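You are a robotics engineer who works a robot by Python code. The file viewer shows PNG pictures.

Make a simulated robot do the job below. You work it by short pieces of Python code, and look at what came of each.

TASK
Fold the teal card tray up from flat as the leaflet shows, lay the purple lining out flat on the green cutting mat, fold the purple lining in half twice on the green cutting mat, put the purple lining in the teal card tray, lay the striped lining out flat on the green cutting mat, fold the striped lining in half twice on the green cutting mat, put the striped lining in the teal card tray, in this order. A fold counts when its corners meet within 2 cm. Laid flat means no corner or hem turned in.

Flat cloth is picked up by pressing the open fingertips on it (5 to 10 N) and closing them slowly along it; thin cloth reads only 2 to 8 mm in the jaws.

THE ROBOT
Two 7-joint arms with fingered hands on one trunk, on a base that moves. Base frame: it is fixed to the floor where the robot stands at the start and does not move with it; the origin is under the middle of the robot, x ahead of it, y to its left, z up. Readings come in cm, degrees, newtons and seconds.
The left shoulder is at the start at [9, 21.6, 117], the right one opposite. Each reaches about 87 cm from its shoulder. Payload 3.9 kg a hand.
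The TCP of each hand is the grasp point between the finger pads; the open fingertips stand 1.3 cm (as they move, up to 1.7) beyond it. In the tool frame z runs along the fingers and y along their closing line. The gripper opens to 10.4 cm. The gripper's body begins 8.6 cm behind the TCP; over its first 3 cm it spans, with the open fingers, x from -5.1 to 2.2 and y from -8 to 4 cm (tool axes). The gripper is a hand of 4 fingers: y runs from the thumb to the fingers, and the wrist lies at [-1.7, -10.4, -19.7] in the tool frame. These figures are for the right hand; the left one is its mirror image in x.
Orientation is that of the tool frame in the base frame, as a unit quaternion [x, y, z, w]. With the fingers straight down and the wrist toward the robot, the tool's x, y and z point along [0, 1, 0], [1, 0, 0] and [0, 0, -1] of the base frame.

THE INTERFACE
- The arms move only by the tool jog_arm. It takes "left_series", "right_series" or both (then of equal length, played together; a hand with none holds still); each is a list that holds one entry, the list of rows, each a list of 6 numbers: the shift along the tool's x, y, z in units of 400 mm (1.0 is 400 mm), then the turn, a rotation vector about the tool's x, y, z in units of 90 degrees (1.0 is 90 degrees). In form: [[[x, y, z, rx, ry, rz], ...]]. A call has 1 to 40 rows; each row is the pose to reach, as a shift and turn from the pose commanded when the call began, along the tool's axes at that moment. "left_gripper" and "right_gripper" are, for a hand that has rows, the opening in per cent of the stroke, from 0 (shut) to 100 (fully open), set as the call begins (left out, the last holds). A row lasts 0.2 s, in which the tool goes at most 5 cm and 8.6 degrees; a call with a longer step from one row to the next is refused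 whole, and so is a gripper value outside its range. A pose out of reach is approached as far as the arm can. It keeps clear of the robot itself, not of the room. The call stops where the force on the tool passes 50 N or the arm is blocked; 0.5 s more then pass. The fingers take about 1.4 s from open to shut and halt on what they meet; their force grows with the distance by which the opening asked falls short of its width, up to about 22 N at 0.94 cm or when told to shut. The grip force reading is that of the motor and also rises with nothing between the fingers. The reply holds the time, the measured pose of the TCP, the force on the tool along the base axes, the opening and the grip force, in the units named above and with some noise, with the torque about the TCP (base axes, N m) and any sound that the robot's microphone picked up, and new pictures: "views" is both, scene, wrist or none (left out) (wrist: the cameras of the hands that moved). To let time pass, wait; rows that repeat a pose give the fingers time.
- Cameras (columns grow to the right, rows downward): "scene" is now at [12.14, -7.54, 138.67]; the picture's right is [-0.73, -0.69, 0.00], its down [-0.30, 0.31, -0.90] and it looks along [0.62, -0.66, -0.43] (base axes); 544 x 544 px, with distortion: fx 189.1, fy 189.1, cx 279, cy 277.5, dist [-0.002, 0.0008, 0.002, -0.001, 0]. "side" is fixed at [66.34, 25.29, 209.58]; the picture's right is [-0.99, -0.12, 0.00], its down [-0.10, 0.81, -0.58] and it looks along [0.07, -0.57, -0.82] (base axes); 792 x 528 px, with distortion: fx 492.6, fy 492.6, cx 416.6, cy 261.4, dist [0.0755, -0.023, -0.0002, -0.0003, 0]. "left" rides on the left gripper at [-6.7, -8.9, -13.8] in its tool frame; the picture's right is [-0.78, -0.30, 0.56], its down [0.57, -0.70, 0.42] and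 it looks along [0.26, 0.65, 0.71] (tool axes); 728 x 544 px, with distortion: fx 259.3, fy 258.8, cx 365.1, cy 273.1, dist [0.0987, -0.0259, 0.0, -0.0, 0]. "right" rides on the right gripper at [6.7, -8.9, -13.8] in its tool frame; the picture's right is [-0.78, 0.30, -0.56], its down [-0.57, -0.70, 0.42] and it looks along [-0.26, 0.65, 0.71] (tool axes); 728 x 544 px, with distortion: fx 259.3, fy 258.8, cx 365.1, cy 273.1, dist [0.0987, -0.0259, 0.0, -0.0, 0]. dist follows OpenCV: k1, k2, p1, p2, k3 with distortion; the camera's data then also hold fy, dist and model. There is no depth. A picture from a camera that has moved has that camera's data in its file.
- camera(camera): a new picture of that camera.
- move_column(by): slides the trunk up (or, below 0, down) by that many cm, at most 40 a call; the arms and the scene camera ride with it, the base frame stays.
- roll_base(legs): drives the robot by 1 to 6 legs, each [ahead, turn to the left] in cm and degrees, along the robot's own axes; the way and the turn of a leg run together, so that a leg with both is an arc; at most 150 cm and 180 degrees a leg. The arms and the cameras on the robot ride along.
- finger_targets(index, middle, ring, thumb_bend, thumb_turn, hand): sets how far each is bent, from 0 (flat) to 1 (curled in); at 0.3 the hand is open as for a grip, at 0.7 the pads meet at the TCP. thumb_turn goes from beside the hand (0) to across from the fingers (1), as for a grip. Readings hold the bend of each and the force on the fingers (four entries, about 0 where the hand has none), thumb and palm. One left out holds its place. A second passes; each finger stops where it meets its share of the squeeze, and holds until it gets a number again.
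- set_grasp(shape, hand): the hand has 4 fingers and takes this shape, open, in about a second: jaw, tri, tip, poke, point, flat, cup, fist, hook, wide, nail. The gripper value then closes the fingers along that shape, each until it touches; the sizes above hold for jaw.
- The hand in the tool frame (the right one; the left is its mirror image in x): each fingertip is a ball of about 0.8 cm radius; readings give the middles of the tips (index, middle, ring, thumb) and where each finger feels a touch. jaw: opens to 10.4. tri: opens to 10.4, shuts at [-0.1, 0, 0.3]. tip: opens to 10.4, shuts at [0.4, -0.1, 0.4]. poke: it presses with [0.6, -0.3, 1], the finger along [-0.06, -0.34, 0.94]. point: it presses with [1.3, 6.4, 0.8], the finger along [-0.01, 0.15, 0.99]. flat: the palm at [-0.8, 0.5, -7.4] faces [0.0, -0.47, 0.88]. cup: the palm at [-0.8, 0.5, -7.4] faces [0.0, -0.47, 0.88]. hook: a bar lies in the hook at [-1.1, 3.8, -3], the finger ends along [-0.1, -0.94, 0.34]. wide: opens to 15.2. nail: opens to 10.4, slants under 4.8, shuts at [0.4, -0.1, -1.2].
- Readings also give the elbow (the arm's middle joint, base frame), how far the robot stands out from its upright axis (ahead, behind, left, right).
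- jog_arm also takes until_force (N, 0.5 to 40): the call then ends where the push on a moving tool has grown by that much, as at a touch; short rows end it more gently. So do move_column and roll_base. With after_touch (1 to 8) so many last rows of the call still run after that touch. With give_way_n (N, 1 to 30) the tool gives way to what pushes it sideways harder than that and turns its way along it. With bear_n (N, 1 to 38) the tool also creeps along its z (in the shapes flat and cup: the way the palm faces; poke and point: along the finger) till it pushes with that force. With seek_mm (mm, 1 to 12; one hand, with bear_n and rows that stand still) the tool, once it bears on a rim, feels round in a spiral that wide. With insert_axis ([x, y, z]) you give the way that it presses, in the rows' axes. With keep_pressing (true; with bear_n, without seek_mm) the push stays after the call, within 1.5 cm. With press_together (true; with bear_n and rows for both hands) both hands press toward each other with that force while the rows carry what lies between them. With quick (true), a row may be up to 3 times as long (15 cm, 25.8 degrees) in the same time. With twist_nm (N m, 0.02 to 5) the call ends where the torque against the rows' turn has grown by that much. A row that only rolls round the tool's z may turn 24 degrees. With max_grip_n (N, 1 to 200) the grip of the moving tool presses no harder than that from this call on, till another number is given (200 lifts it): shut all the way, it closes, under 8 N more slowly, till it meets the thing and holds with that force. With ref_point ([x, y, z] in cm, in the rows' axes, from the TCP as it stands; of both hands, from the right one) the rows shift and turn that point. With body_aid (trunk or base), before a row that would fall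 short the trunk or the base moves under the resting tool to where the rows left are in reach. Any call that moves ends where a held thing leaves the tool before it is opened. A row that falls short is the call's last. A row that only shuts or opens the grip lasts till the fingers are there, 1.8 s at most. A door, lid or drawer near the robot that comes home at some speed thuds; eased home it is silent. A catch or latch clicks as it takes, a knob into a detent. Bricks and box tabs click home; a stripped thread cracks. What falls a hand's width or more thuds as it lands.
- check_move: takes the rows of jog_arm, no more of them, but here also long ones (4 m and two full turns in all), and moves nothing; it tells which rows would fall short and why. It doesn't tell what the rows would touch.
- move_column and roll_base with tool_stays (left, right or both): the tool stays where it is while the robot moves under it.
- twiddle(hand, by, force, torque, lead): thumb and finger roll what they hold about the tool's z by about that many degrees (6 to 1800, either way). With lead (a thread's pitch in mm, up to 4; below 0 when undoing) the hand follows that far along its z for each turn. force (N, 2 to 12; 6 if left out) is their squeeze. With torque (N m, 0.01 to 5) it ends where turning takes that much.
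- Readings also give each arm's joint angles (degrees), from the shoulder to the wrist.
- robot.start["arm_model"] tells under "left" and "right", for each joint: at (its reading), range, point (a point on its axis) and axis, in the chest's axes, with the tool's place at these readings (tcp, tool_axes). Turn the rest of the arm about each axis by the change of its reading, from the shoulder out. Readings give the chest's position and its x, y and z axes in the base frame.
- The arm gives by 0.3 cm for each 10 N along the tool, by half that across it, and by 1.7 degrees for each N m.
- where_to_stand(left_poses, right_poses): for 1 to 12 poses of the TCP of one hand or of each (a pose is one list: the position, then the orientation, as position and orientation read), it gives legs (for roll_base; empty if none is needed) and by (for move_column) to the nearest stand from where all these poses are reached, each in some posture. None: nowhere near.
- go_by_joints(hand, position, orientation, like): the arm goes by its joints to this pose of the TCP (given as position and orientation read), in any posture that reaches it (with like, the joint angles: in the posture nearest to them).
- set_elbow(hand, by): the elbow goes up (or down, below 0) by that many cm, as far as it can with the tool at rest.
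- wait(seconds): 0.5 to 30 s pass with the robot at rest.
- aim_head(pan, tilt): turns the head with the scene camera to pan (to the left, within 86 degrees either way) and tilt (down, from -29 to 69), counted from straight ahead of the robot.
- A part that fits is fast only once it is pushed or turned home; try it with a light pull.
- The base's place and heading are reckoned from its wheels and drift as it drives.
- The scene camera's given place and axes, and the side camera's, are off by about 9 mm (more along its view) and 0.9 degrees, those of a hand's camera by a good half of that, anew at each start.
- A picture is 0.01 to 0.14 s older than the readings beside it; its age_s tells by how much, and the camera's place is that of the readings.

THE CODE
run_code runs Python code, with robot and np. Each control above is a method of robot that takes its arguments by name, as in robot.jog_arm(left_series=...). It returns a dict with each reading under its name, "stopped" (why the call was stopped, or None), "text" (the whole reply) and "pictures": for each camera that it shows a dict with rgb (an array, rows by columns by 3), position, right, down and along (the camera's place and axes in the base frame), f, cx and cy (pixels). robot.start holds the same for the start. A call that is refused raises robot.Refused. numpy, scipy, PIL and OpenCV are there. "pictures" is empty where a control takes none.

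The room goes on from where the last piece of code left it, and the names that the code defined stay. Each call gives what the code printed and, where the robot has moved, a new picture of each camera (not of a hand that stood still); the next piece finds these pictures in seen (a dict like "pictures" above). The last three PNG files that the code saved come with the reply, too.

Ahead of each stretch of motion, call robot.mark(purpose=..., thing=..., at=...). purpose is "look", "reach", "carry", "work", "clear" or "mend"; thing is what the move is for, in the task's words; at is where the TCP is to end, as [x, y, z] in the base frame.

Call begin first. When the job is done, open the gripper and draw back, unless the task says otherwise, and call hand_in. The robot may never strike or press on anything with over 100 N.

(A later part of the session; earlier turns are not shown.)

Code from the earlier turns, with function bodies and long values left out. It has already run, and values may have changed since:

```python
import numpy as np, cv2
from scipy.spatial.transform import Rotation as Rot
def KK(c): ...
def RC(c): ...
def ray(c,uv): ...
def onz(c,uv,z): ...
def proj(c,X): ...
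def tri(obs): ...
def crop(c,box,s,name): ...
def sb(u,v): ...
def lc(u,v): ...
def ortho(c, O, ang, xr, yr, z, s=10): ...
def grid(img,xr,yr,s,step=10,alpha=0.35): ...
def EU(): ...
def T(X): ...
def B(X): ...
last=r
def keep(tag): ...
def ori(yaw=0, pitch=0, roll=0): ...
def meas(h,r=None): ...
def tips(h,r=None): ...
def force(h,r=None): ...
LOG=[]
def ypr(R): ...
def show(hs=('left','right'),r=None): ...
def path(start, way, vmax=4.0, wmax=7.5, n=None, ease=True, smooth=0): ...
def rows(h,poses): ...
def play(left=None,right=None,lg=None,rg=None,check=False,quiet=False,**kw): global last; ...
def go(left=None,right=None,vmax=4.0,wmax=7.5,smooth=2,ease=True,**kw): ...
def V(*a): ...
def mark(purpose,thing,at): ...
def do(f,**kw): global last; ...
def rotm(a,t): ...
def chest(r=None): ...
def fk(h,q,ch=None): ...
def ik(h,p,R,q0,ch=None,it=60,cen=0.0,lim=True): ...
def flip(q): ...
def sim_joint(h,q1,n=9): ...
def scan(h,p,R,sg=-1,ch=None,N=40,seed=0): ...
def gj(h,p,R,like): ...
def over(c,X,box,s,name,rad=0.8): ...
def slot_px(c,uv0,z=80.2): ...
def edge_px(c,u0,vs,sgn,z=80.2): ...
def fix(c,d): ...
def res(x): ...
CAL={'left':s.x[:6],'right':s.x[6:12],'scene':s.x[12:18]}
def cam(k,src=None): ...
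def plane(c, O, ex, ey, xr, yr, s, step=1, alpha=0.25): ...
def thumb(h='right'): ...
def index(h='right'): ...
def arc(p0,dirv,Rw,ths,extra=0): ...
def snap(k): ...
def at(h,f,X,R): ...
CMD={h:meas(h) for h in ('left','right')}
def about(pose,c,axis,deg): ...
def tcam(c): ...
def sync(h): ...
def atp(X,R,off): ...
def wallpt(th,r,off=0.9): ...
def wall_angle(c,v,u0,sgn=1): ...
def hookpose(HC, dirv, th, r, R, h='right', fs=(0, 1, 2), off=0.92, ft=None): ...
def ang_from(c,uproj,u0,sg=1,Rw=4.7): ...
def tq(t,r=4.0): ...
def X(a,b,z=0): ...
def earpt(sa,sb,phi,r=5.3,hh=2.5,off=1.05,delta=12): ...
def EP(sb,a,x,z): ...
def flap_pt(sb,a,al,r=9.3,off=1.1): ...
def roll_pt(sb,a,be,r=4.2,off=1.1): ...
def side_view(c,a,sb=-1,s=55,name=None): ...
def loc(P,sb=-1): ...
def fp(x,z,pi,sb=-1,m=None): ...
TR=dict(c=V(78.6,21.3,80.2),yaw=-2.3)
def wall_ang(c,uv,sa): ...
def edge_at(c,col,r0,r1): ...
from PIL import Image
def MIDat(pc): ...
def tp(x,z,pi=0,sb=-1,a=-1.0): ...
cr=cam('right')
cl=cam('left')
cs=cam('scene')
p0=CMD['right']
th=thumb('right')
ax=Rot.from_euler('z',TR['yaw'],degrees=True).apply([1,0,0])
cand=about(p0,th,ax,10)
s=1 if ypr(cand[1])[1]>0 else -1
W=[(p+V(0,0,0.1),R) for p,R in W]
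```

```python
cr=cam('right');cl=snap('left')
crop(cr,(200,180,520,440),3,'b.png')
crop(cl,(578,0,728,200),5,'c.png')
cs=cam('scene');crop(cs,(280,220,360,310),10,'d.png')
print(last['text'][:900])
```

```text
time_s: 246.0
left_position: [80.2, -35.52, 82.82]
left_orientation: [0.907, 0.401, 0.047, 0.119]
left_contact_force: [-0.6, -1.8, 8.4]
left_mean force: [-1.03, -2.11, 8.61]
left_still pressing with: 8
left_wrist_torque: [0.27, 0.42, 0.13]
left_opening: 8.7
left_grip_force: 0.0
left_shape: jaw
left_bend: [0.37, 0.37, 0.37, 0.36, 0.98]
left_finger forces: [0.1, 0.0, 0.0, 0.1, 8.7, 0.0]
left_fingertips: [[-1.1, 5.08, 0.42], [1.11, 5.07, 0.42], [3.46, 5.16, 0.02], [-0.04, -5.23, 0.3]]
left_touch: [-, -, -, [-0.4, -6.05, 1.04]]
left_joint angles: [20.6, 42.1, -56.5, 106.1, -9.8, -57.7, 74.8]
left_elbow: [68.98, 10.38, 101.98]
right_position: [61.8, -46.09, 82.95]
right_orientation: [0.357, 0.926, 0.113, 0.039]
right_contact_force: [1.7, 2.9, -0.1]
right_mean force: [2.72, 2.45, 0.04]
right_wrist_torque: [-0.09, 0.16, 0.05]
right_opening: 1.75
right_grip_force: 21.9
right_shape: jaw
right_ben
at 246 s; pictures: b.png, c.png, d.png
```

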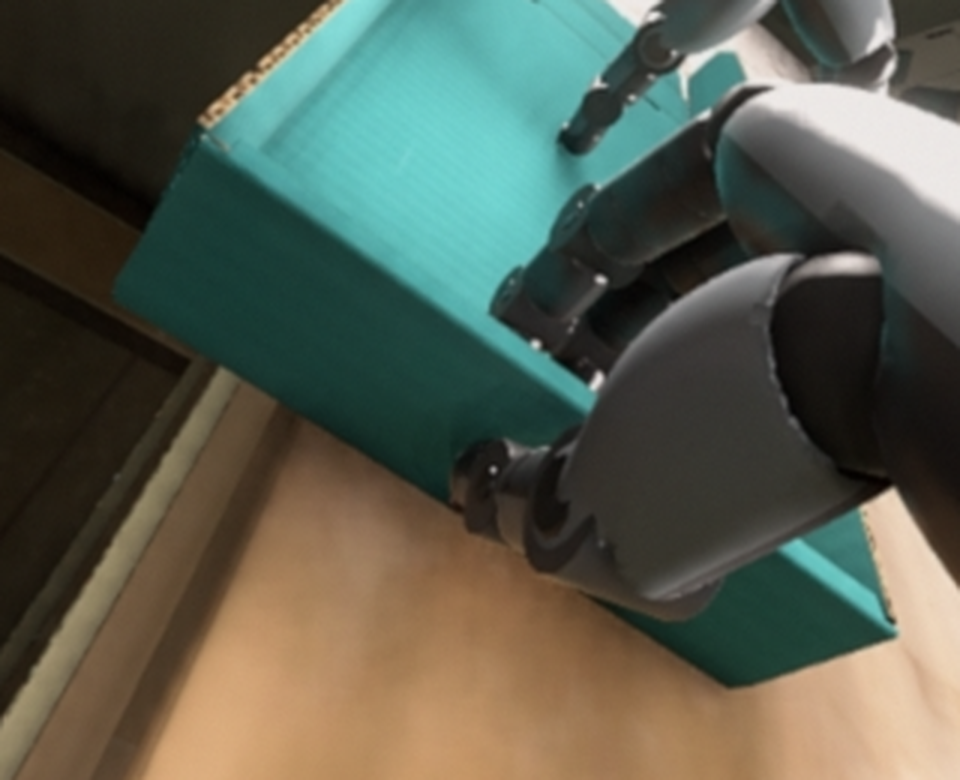

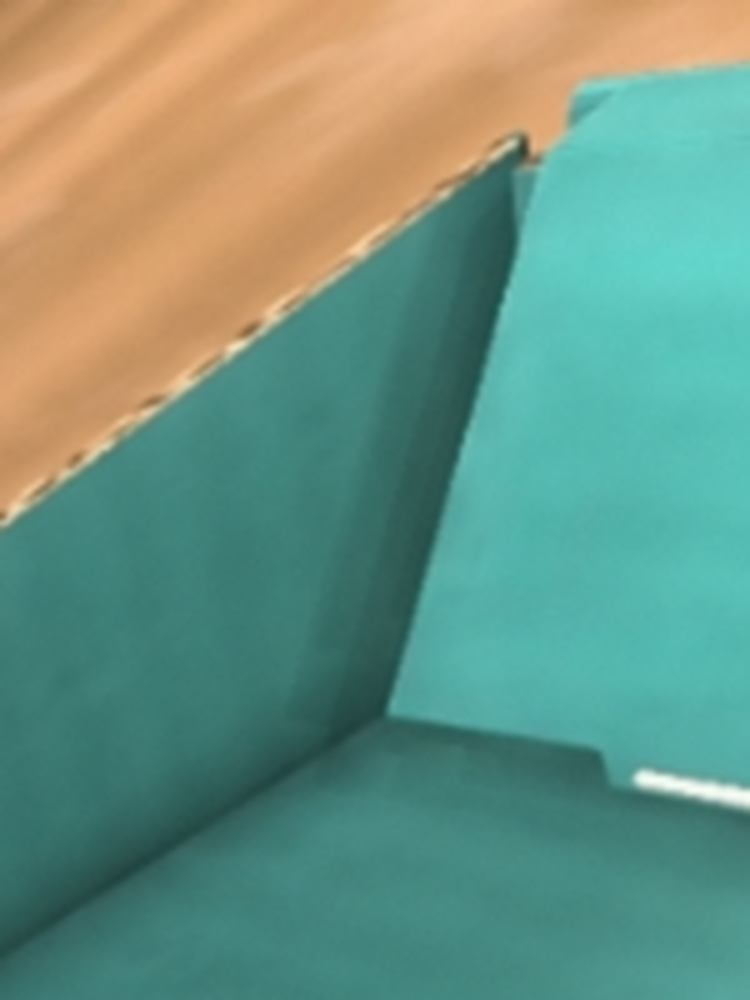

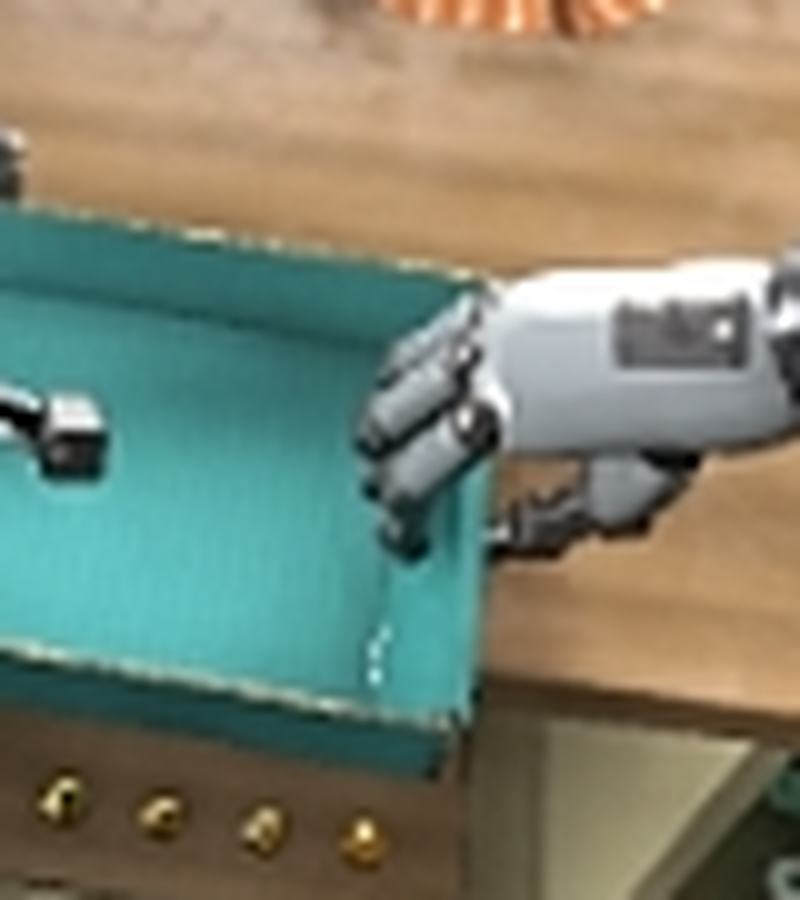

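```python
def ona(c,uv,a,sb=-1):
    o,d=ray(c,uv);Rz=Rot.from_euler('z',-TR['yaw'],degrees=True);o=Rz.apply(T(o)-TR['c']);d=Rz.apply(T(d))
    q=o+d*(a-o[0])/d[0];return V(q[0],17.2-sb*q[1],q[2])
px=lambda x,y:(578+x/5-.4,y/5-.4)
for nm,p in [('bot corner',px(388,712)),('top inner',px(556,145)),('bridge outer',px(618,92)),('outer top',px(575,85)),('longwall top',px(522,135)),('tab top',px(600,748)),('tab bot',px(610,783)),('floor line',px(200,820))]:
    print(nm,[ona(cl,p,a).round(2).tolist() for a in ((8.3,8.6,8.9,9.2) if 'tab' not in nm else (6.0,6.3,6.6))])
crop(cl,(628,0,728,180),6,'c.png')
side_view(cl,8.8,name='a.png')
```

```text
bot corner [[8.3, 2.53, 0.55], [8.6, 2.27, 0.27], [8.9, 2.01, -0.01], [9.2, 1.75, -0.29]]
top inner [[8.3, 1.0, 4.95], [8.6, 0.71, 4.76], [8.9, 0.41, 4.58], [9.2, 0.12, 4.39]]
bridge outer [[8.3, 0.5, 5.01], [8.6, 0.19, 4.83], [8.9, -0.12, 4.64], [9.2, -0.42, 4.46]]
outer top [[8.3, 0.84, 5.31], [8.6, 0.54, 5.13], [8.9, 0.24, 4.96], [9.2, -0.06, 4.78]]
longwall top [[8.3, 1.27, 5.22], [8.6, 0.98, 5.05], [8.9, 0.69, 4.87], [9.2, 0.4, 4.69]]
tab top [[6.0, 2.92, 0.95], [6.3, 2.61, 0.62], [6.6, 2.31, 0.3]]
tab bot [[6.0, 2.83, 0.49], [6.3, 2.52, 0.15], [6.6, 2.22, -0.19]]
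floor line [[8.3, 4.3, 0.69], [8.6, 4.07, 0.42], [8.9, 3.85, 0.14], [9.2, 3.63, -0.14]]
at 246 s; pictures: c.png, a.png
```

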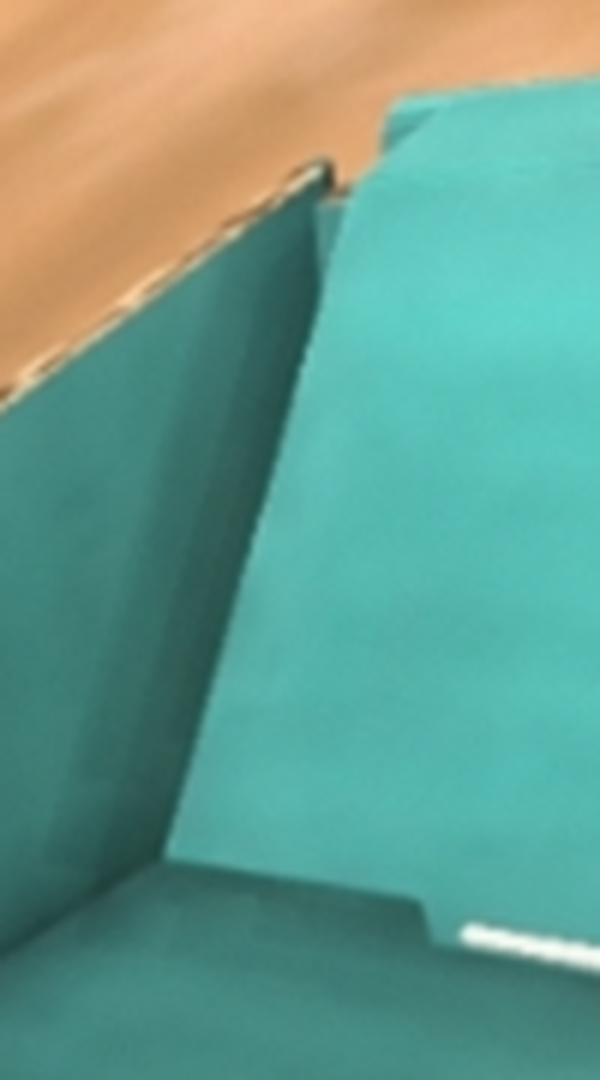

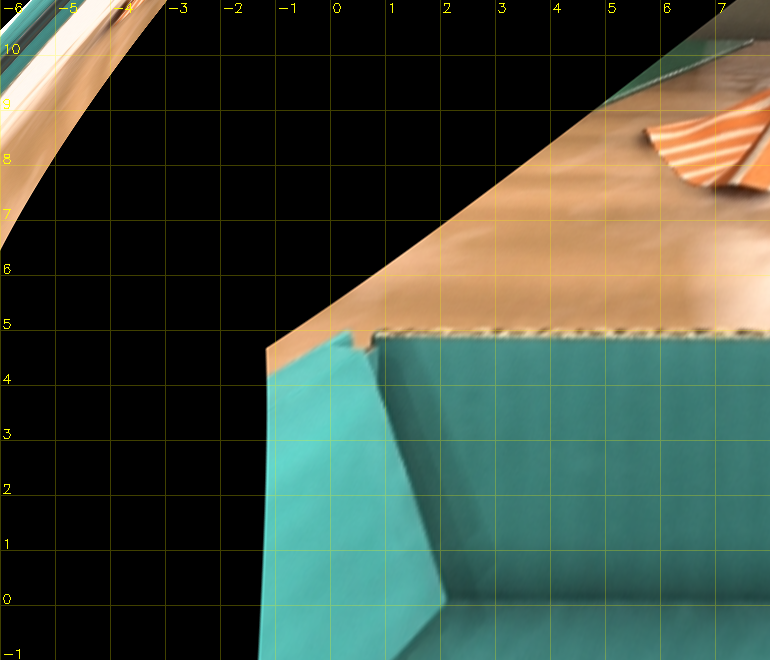

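```python
m=MIDat(28)
W=[fp(3.2,2.3,6,m=m),fp(3.35,1.5,-3,m=m),fp(3.35,1.1,-8,m=m)]
print([loc(w[0]).round(2) for w in W])
go(right=W,vmax=0.6,wmax=4,ease=False,smooth=0,check=True)
go(right=W,vmax=0.6,wmax=4,ease=False,smooth=0,rg=28)
print(loc(tips('right')).round(2),last['right_touch'],last['right_bend'],loc(meas('right')[0]))
```

```text
[array([[-1.17,  0.95,  2.51]]), array([[-1.17,  1.16,  2.06]]), array([[-1.17,  1.22,  1.84]])]
every row is in reach
right fingertips at the last pose, as now bent (base frame): [[62.6, -43.7, 81.4], [64.0, -44.9, 81.4], [65.5, -46.2, 81.8], [61.3, -46.3, 82.1]]
t 247.8 stopped None ["right joints allow a turn about the tool's z of: [140.0, -160.0]"]
  right p [76.81  5.03 81.9 ] ypr [87.5 -8.   0.3] F [ 0.5 -0.5  1.1] open 3.05 grip 5.8 ff [0.9, 0.9, 0.7, 0.1, 4.0, 0.1] elb [ 58. -27. 119.] q [ 66  56 -89 106  91 -40 -31]
[[-2.    3.12  1.07]
 [-0.05  3.09  1.08]
 [ 1.92  3.    1.36]
 [-1.14 -1.02  1.78]] [[0.92, 1.69, 0.73], [-1.08, 1.71, 0.64], [-3.15, 1.51, 0.41], [0.02, -1.14, 0.04]] [0.59, 0.59, 0.6, 0.6, 1.0] [[-1.14  0.87  1.7 ]]
at 248 s; pictures: scene, right, side
```

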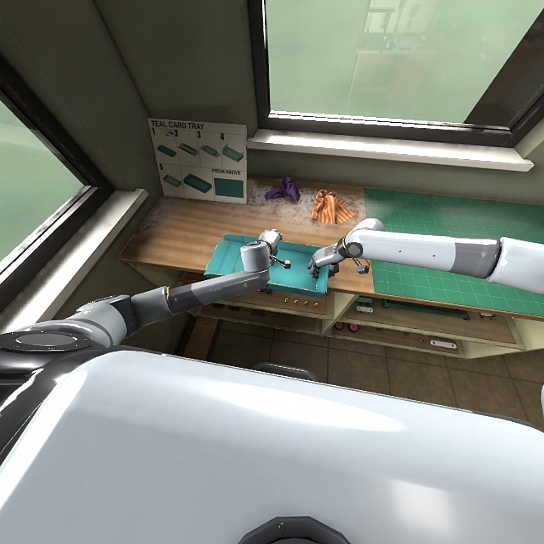

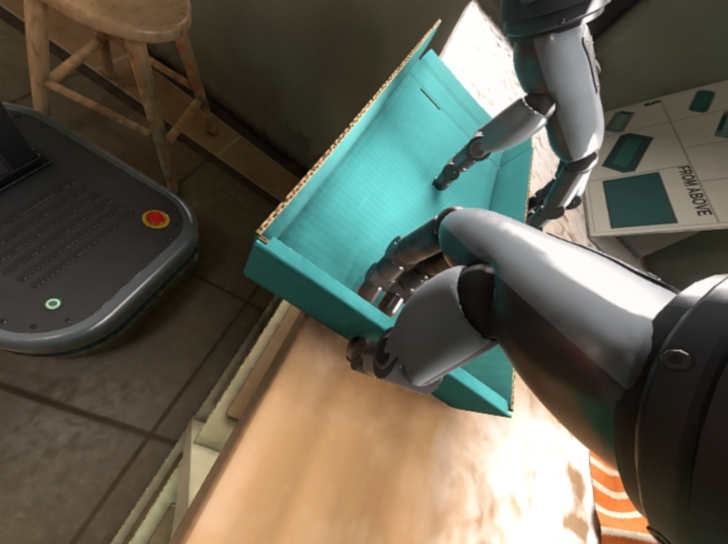

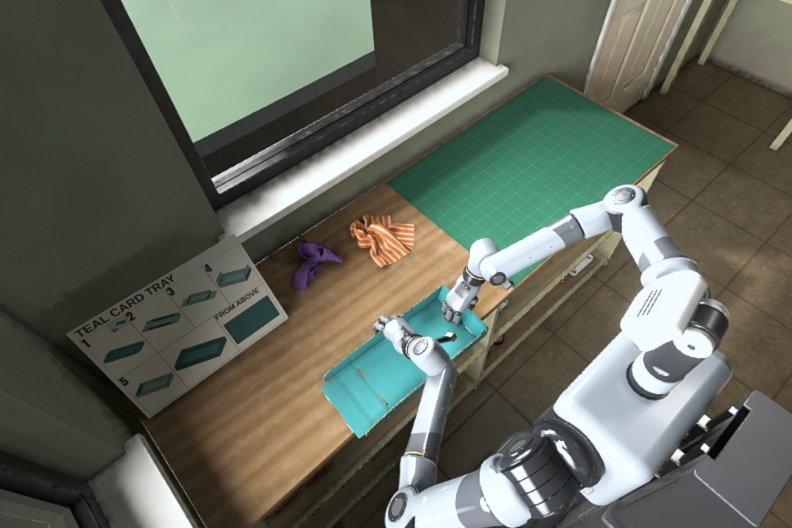

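```python
sync('right');print(loc(CMD['right'][0]))
W=[tp(x,z,-8,a=-1.1) for x,z in [(0.85,1.8),(0.75,1.85),(0.62,1.9),(0.5,1.92),(0.4,1.95),(0.3,1.95)]]
play(right=W+[W[-1]]*4,rg=0)
print(loc(tips('right')).round(2),last['right_touch'],last['right_bend'],loc(meas('right')[0]))
```

```text
[[-1.14  0.87  1.7 ]]
t 250.4 stopped None ["right joints allow a turn about the tool's z of: [140.0, -160.0]"]
  right p [76.81  4.45 82.05] ypr [88.1 -7.9 -0.1] F [-0.6 -2.4 -3.5] open 1.81 grip 21.5 ff [6.2, 3.6, 1.6, 0.1, 15.1, 0.0] elb [ 58. -27. 119.] q [ 66  57 -89 106  91 -40 -33]
[[-1.91  1.99  1.29]
 [-0.    1.92  1.31]
 [ 1.99  1.92  1.62]
 [-1.09 -0.66  1.9 ]] [[0.72, 1.22, 0.38], [-1.06, 1.16, 0.45], [-3.07, 1.13, 0.21], [0.04, -0.36, 0.05]] [0.64, 0.63, 0.64, 0.66, 1.0] [[-1.11  0.29  1.85]]
at 251 s; pictures: scene, right, side
```

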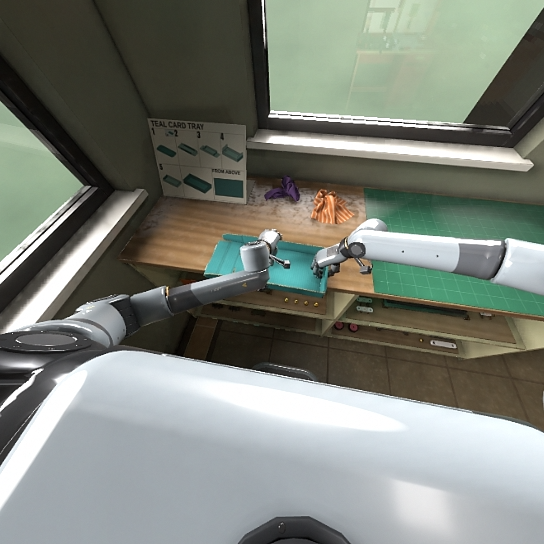

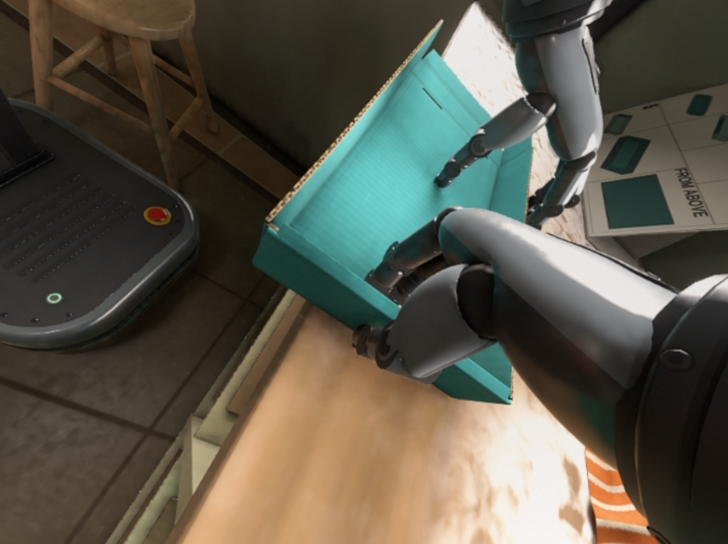

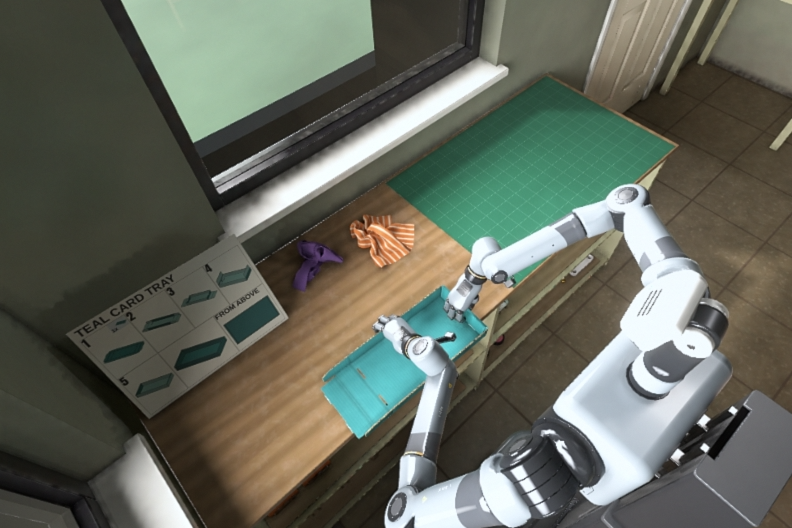

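```python
cr=cam('right');cl=snap('left')
crop(cl,(628,0,728,180),6,'c.png')
side_view(cl,8.7,name='a.png')
crop(cr,(200,180,520,440),3,'b.png')
print(last['right_fingertips'],last['right_wrist_torque'])
```

```text
[[0.79, 1.77, 0.32], [-1.12, 1.68, 0.31], [-3.11, 1.63, 0.01], [-0.01, -0.95, 0.08]] [0.05, -0.04, 0.05]
at 251 s; pictures: c.png, a.png, b.png
```

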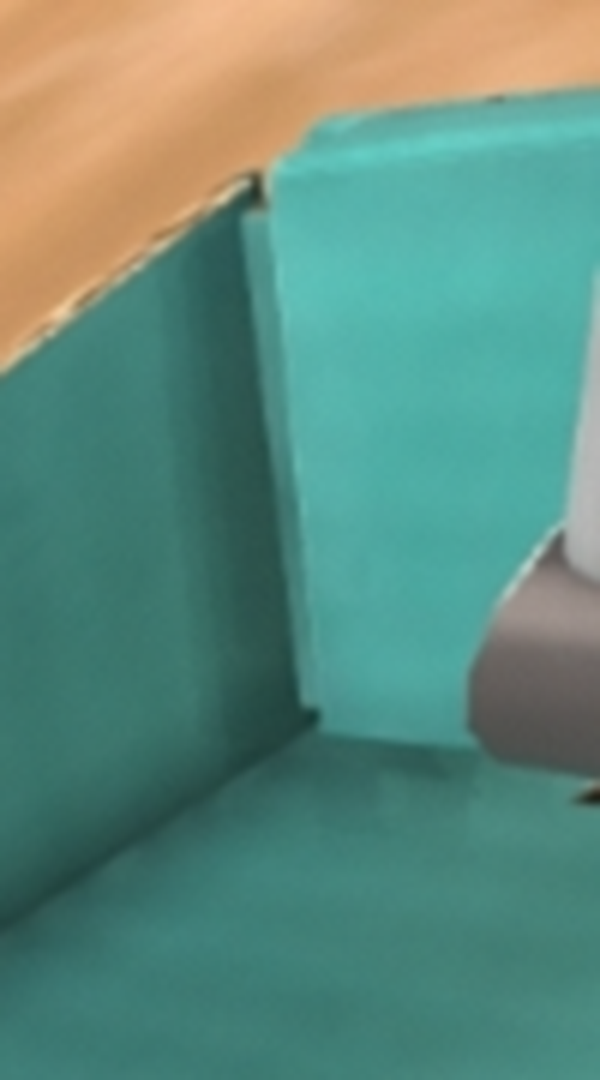

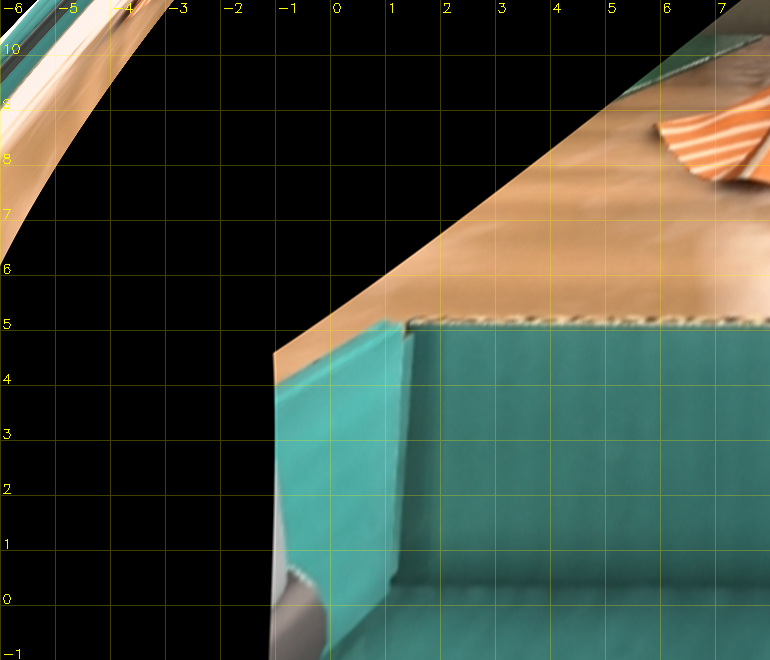

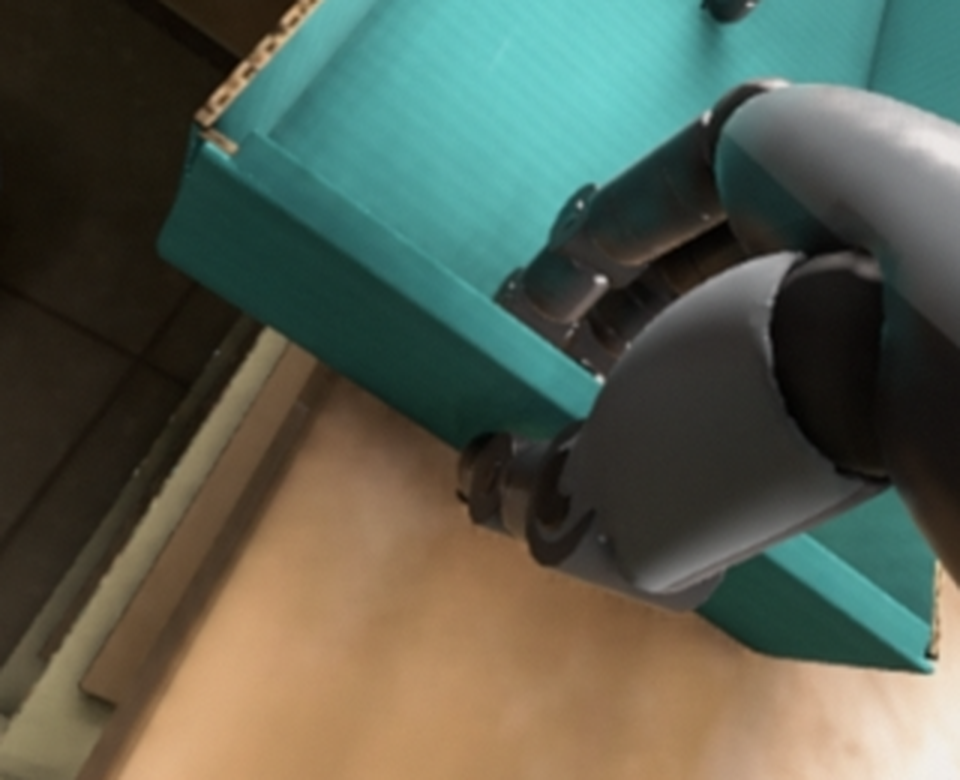

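```python
W=[tp(0.2,1.85,-9,a=-1.1),tp(0.1,1.7,-10.5,a=-1.1),tp(0.05,1.58,-12,a=-1.1),tp(0.0,1.48,-13,a=-1.1)]
play(right=W+[W[-1]]*2)
print(loc(tips('right')).round(2),last['right_touch'],last['right_bend'],loc(meas('right')[0]))
cl=snap('left');crop(cl,(628,0,728,180),6,'c.png')
```

```text
t 252.7 stopped None ["right joints allow a turn about the tool's z of: [130.0, -160.0]"]
  right p [76.86  4.47 82.  ] ypr [ 88.  -12.6  -0.3] F [-0.8  0.2  5.6] open 1.21 grip 22.3 ff [9.6, 6.7, 1.5, 0.0, 17.5, 0.0] elb [ 59. -26. 119.] q [ 68  55 -91 106  87 -43 -28]
[[-1.84  1.58  1.23]
 [ 0.04  1.64  1.23]
 [ 2.04  1.6   1.67]
 [-0.98 -0.45  1.92]] [[0.84, 0.77, 0.35], [-1.07, 0.83, 0.37], [-3.07, 0.65, 0.05], [-0.11, -0.14, 0.02]] [0.67, 0.66, 0.67, 0.68, 1.0] [[-1.07  0.32  1.8 ]]
at 253 s; pictures: scene, right, side, c.png
```

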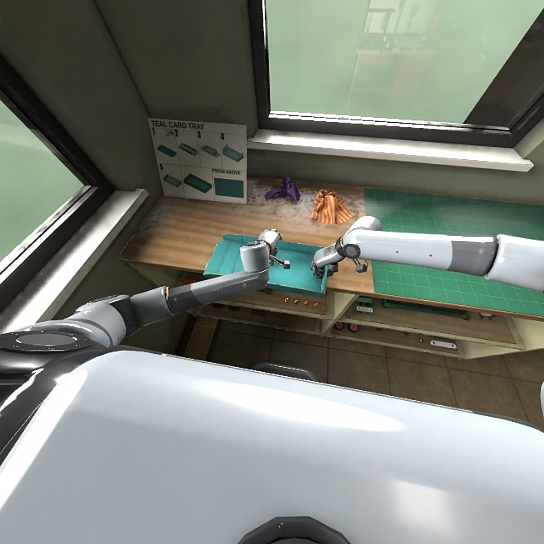

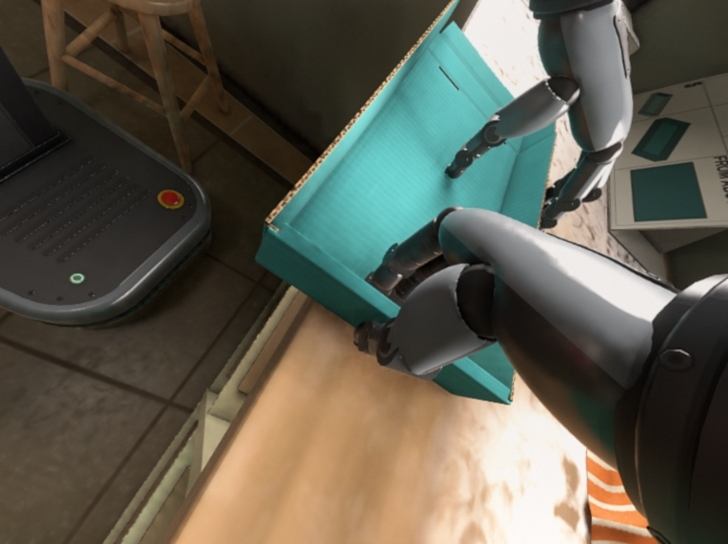

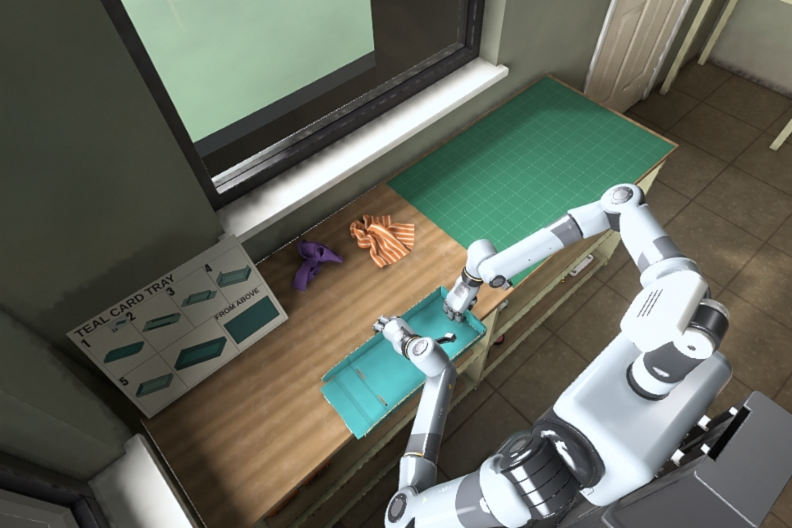

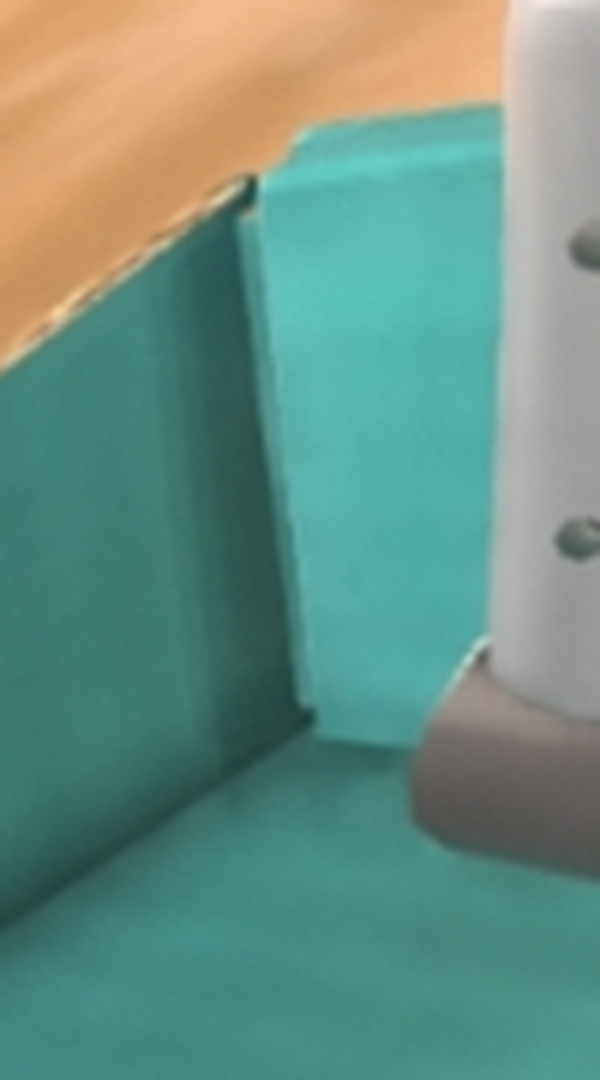

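```python
for t in LOG[-4:]:
    print([l for l in t.split('\n') if 'click' in l.lower() or 'sound' in l.lower() or 'hear' in l.lower()])
print(last['text'])
print(list(last.keys()))
cl=snap('left');side_view(cl,8.7,name='a.png');cr=cam('right');crop(cr,(200,180,520,440),3,'b.png')
```

```text
[]
[]
[]
[]
time_s: 252.7
left_position: [80.18, -35.51, 82.76]
left_orientation: [0.908, 0.398, 0.051, 0.12]
left_contact_force: [1.9, -0.5, 8.1]
left_mean force: [1.72, -0.04, 8.05]
left_still pressing with: 8
left_wrist_torque: [0.22, 0.23, -0.06]
left_opening: 8.5
left_grip_force: 0.0
left_shape: jaw
left_bend: [0.35, 0.37, 0.37, 0.39, 0.98]
left_finger forces: [1.6, 0.0, 0.1, 0.0, 6.3, 0.0]
left_fingertips: [[-1.25, 5.2, 0.45], [1.11, 5.07, 0.42], [3.46, 5.16, 0.02], [-0.02, -5.21, 0.28]]
left_touch: [[-1.23, 4.39, -0.98], -, -, [-0.44, -5.89, 1.0]]
left_joint angles: [20.4, 42.2, -56.7, 105.6, -10.4, -57.1, 74.8]
left_elbow: [69.22, 10.62, 102.15]
right_position: [61.71, -46.03, 82.0]
right_orientation: [0.356, 0.928, -0.103, -0.037]
right_contact_force: [-0.5, 0.7, 5.6]
right_mean force: [-0.22, 0.52, 4.71]
right_wrist_torque: [0.09, -0.08, 0.02]
right_opening: 1.21
right_grip_force: 22.3
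right_shape: jaw
right_bend: [0.67, 0.66, 0.67, 0.68, 1.0]
right_finger forces: [9.6, 6.7, 1.5, 0.0, 17.5, 0.0]
right_fingertips: [[0.77, 1.36, 0.28], [-1.11, 1.41, 0.28], [-3.12, 1.26, -0.13], [-0.08, -0.77, 0.05]]
right_touch: [[0.84, 0.77, 0.35], [-1.07, 0.83, 0.37], [-3.07, 0.65, 0.05], [-0.11, -0.14, 0.02]]
right_joint angles: [67.5, 55.1, -90.7, 106.1, 87.1, -42.6, -27.6]
right_elbow: [28.4, -57.67, 119.44]
right joints allow a turn about the tool's z of: [130.0, -160.0]
trunk travel left (down, up): [-67.9, 26.1]
robot x, y, heading: [29.64, -6.99, -40.3]
stands out: [63.6, 23.5, 46.7, 46.9]
chest position: [29.38, -7.11, 122.87]
chest axes: [[0.7631, -0.6463, 0.0011], [0.6463, 0.7631, -0.0001], [-0.0007, 0.0008, 1.0]]
head pan, tilt: [10.0, 60.1]
['stopped', 'text', 'time_s', 'left_position', 'left_orientation', 'left_contact_force', 'left_mean force', 'left_still pressing with', 'left_wrist_torque', 'left_opening', 'left_grip_force', 'left_shape', 'left_bend', 'left_finger forces', 'left_fingertips', 'left_touch', 'left_joint angles', 'left_elbow', 'right_position', 'right_orientation', 'right_contact_force', 'right_mean force', 'right_wrist_torque', 'right_opening', 'right_grip_force', 'right_shape', 'right_bend', 'right_finger forces', 'right_fingertips', 'right_touch', 'right_joint angles', 'right_elbow', "right joints allow a turn about the tool's z of", 'trunk travel left (down, up)', 'robot x, y, heading', 'stands out', 'chest position', 'chest axes', 'head pan, tilt', 'pictures']
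at 253 s; pictures: a.png, b.png
```

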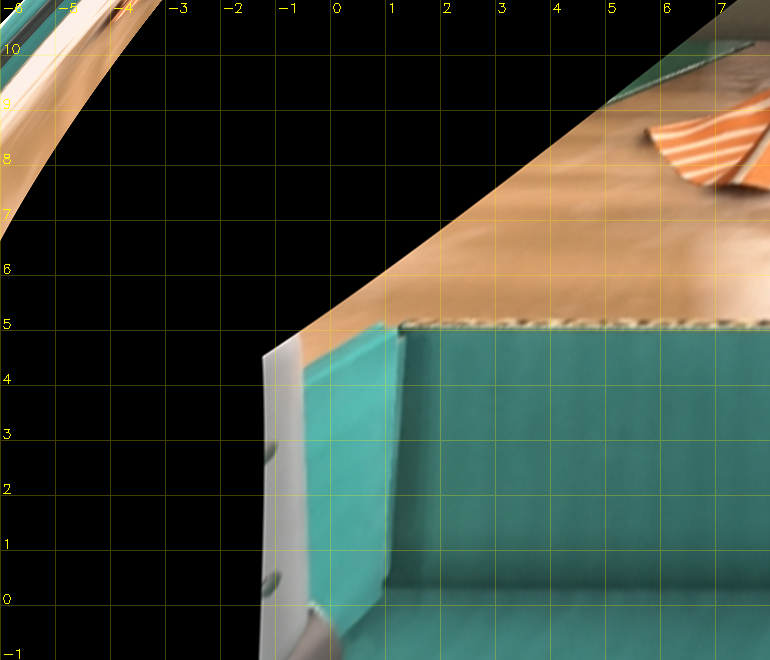

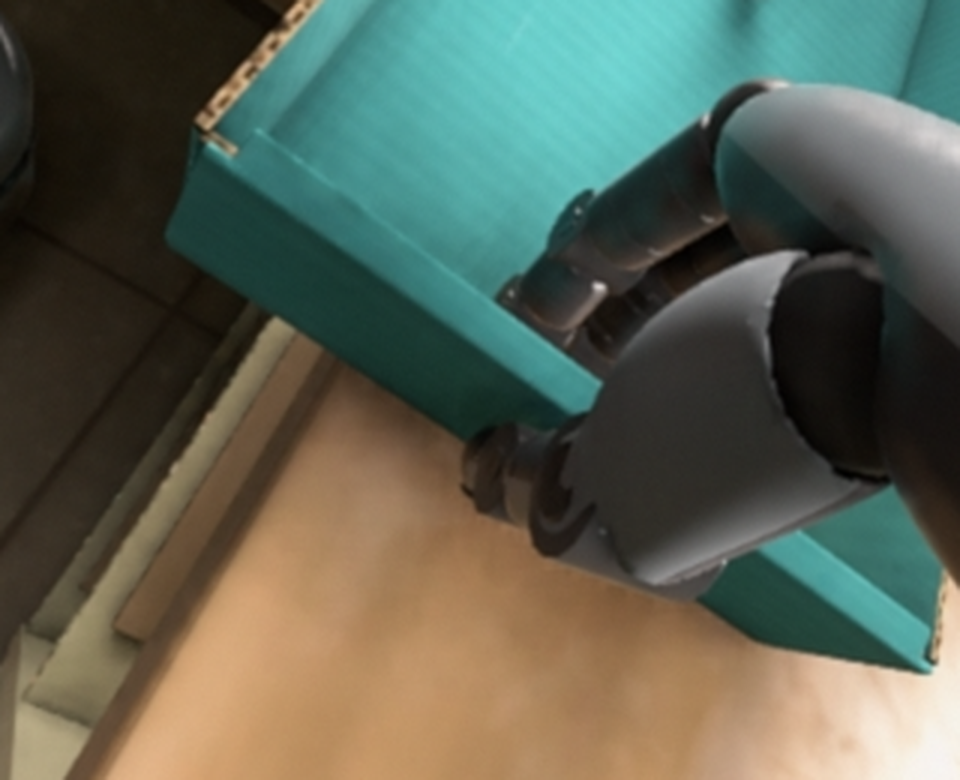

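```python
p,R=CMD['right'];print(loc(p))
W=[(p+V(0,0,-d),R) for d in (0.12,0.25,0.38,0.5)]
play(right=W+[W[-1]]*2)
print(loc(tips('right')).round(2),last['right_touch'],last['right_bend'],loc(meas('right')[0]))
cl=snap('left');crop(cl,(628,0,728,180),6,'c.png')
```

```text
[[-1.1   0.    1.48]]
t 254.1 stopped None ["right joints allow a turn about the tool's z of: [130.0, -160.0]"]
  right p [76.88  4.56 81.99] ypr [ 87.7 -12.7  -0.5] F [-1.3 -0.6 11.3] open 1.25 grip 21.2 ff [9.5, 7.3, 1.4, 0.0, 19.4, 0.0] elb [ 59. -26. 120.] q [ 68  55 -91 106  87 -43 -27]
[[-1.82  1.66  1.21]
 [ 0.04  1.62  1.23]
 [ 2.07  1.66  1.67]
 [-0.97 -0.36  1.91]] [[0.84, 0.84, 0.44], [-1.11, 0.8, 0.34], [-3.15, 0.7, 0.01], [-0.07, -0.16, -0.02]] [0.68, 0.66, 0.67, 0.67, 1.0] [[-1.05  0.4   1.79]]
at 254 s; pictures: scene, left, side, c.png
```

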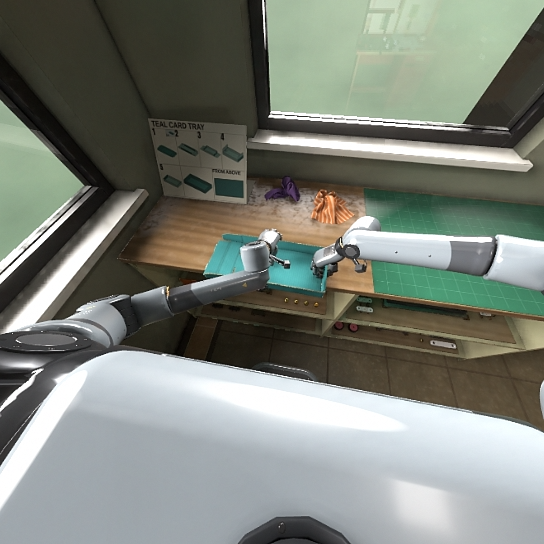

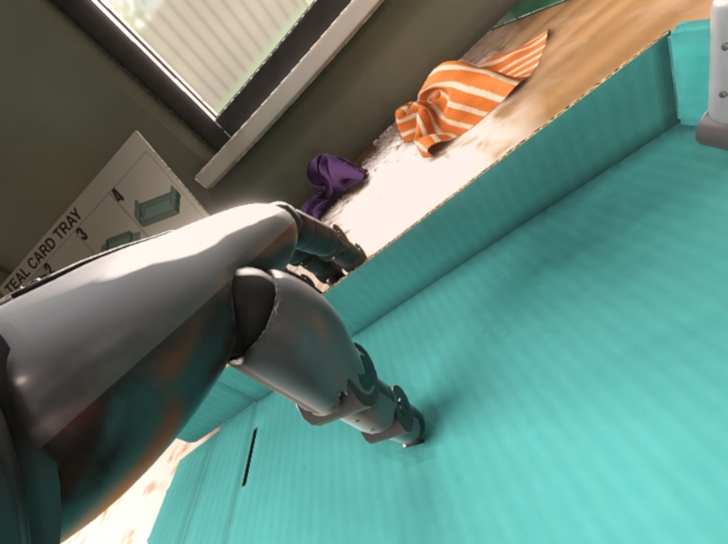

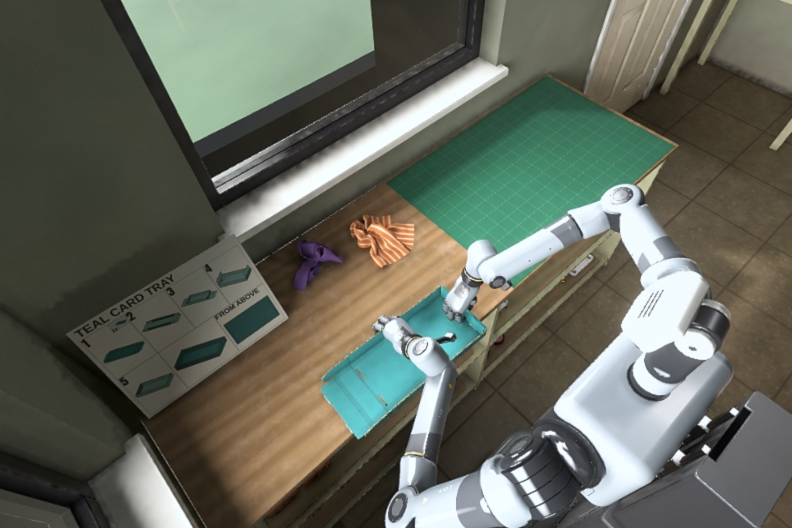

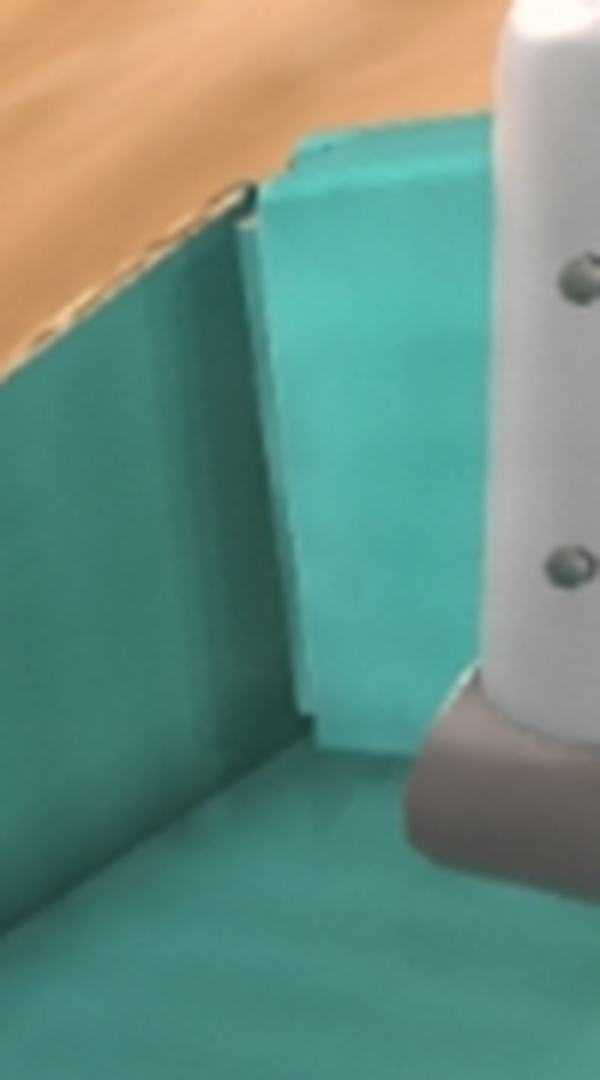

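```python
def snap(k):
    r=robot.camera(camera=k);c=r['pictures'][k]
    ex=[l for l in r['text'].split('\n') if 'click' in l.lower() or 'sound' in l.lower()]
    if ex: print('SNAP:',ex)
    return fix(c,CAL[k]) if k in CAL else c
acc=[snap('scene') for _ in range(5)];cs=dict(acc[0]);cs['rgb']=np.mean([a['rgb'] for a in acc],0).astype(np.uint8)
crop(cs,(290,240,340,300),16,'d.png')
cl=snap('left')
O=EP(1,0,0,0);im=plane(cl,O,X(1,0)-X(0,0),X(0,1)-X(0,0),(-1,11),(-3,7),70,step=1,alpha=0.15);Image.fromarray(im).save('a.png')
print(robot.camera(camera='scene')['text'][:300])
```

```text
taken
at 254 s; pictures: d.png, a.png
```

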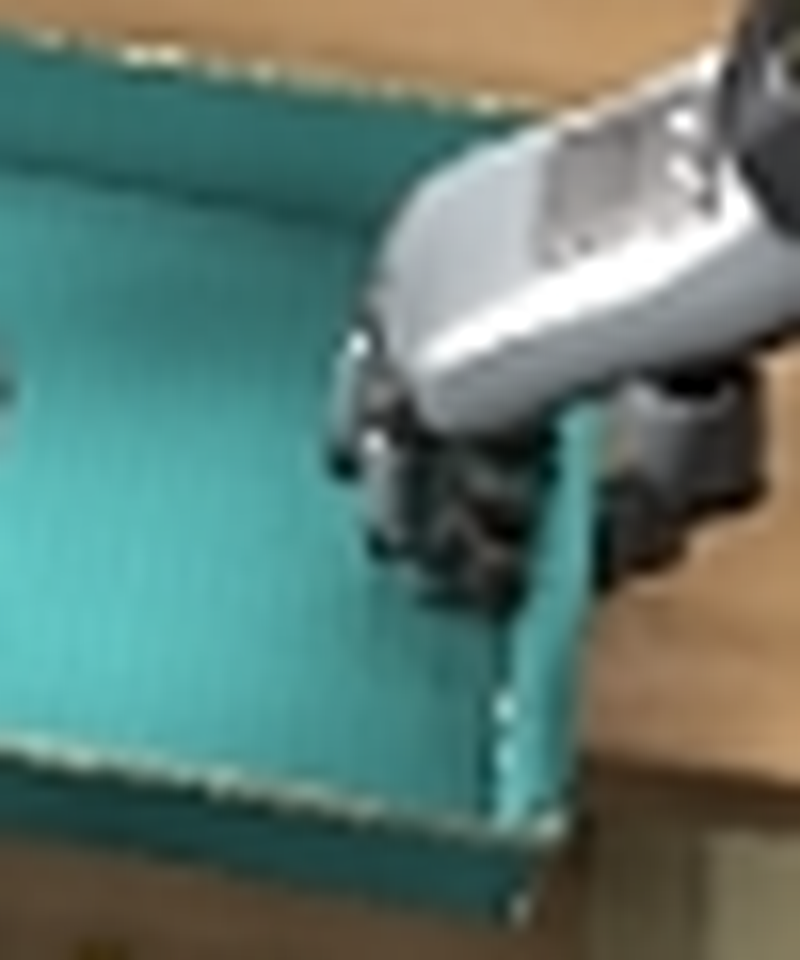

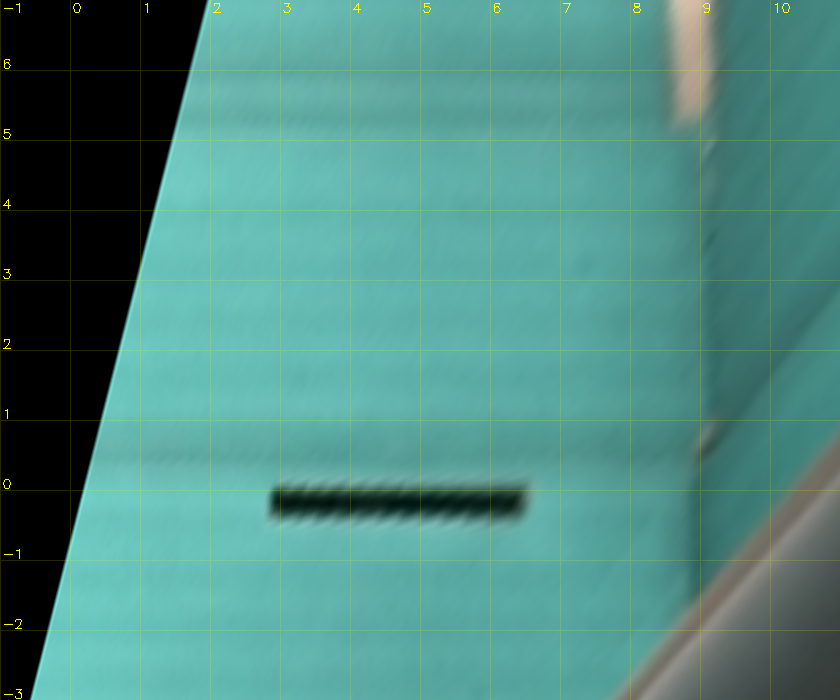

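```python
W=[tp(0.3,1.5,-12,a=-1.1),tp(0.4,1.85,-11,a=-1.1),tp(0.5,2.0,-10,a=-1.1),tp(0.55,2.1,-9,a=-1.1)]
play(right=W+[W[-1]]*1,rg=24)
print(loc(tips('right')).round(2),last['right_touch'],last['right_bend'],loc(meas('right')[0]))
cl=snap('left');crop(cl,(628,0,728,180),6,'c.png')
```

```text
t 256.3 stopped None ["right joints allow a turn about the tool's z of: [140.0, -160.0]", 'heard: click, click']
  right p [76.59  4.57 81.93] ypr [88.2 -9.2  0.3] F [1.1 0.3 1.8] open 2.38 grip 0.0 ff [0.7, 0.0, 0.0, 0.1, 0.1, 0.0] elb [ 58. -27. 119.] q [ 66  56 -89 106  90 -41 -32]
[[-2.23  2.28  1.02]
 [-0.29  2.48  1.06]
 [ 1.77  2.41  1.42]
 [-1.27 -1.73  1.7 ]] [[1.3, 2.01, 1.32], None, None, None] [0.61, 0.6, 0.61, 0.61, 1.0] [[-1.33  0.4   1.73]]
at 256 s; pictures: scene, right, side, c.png
```

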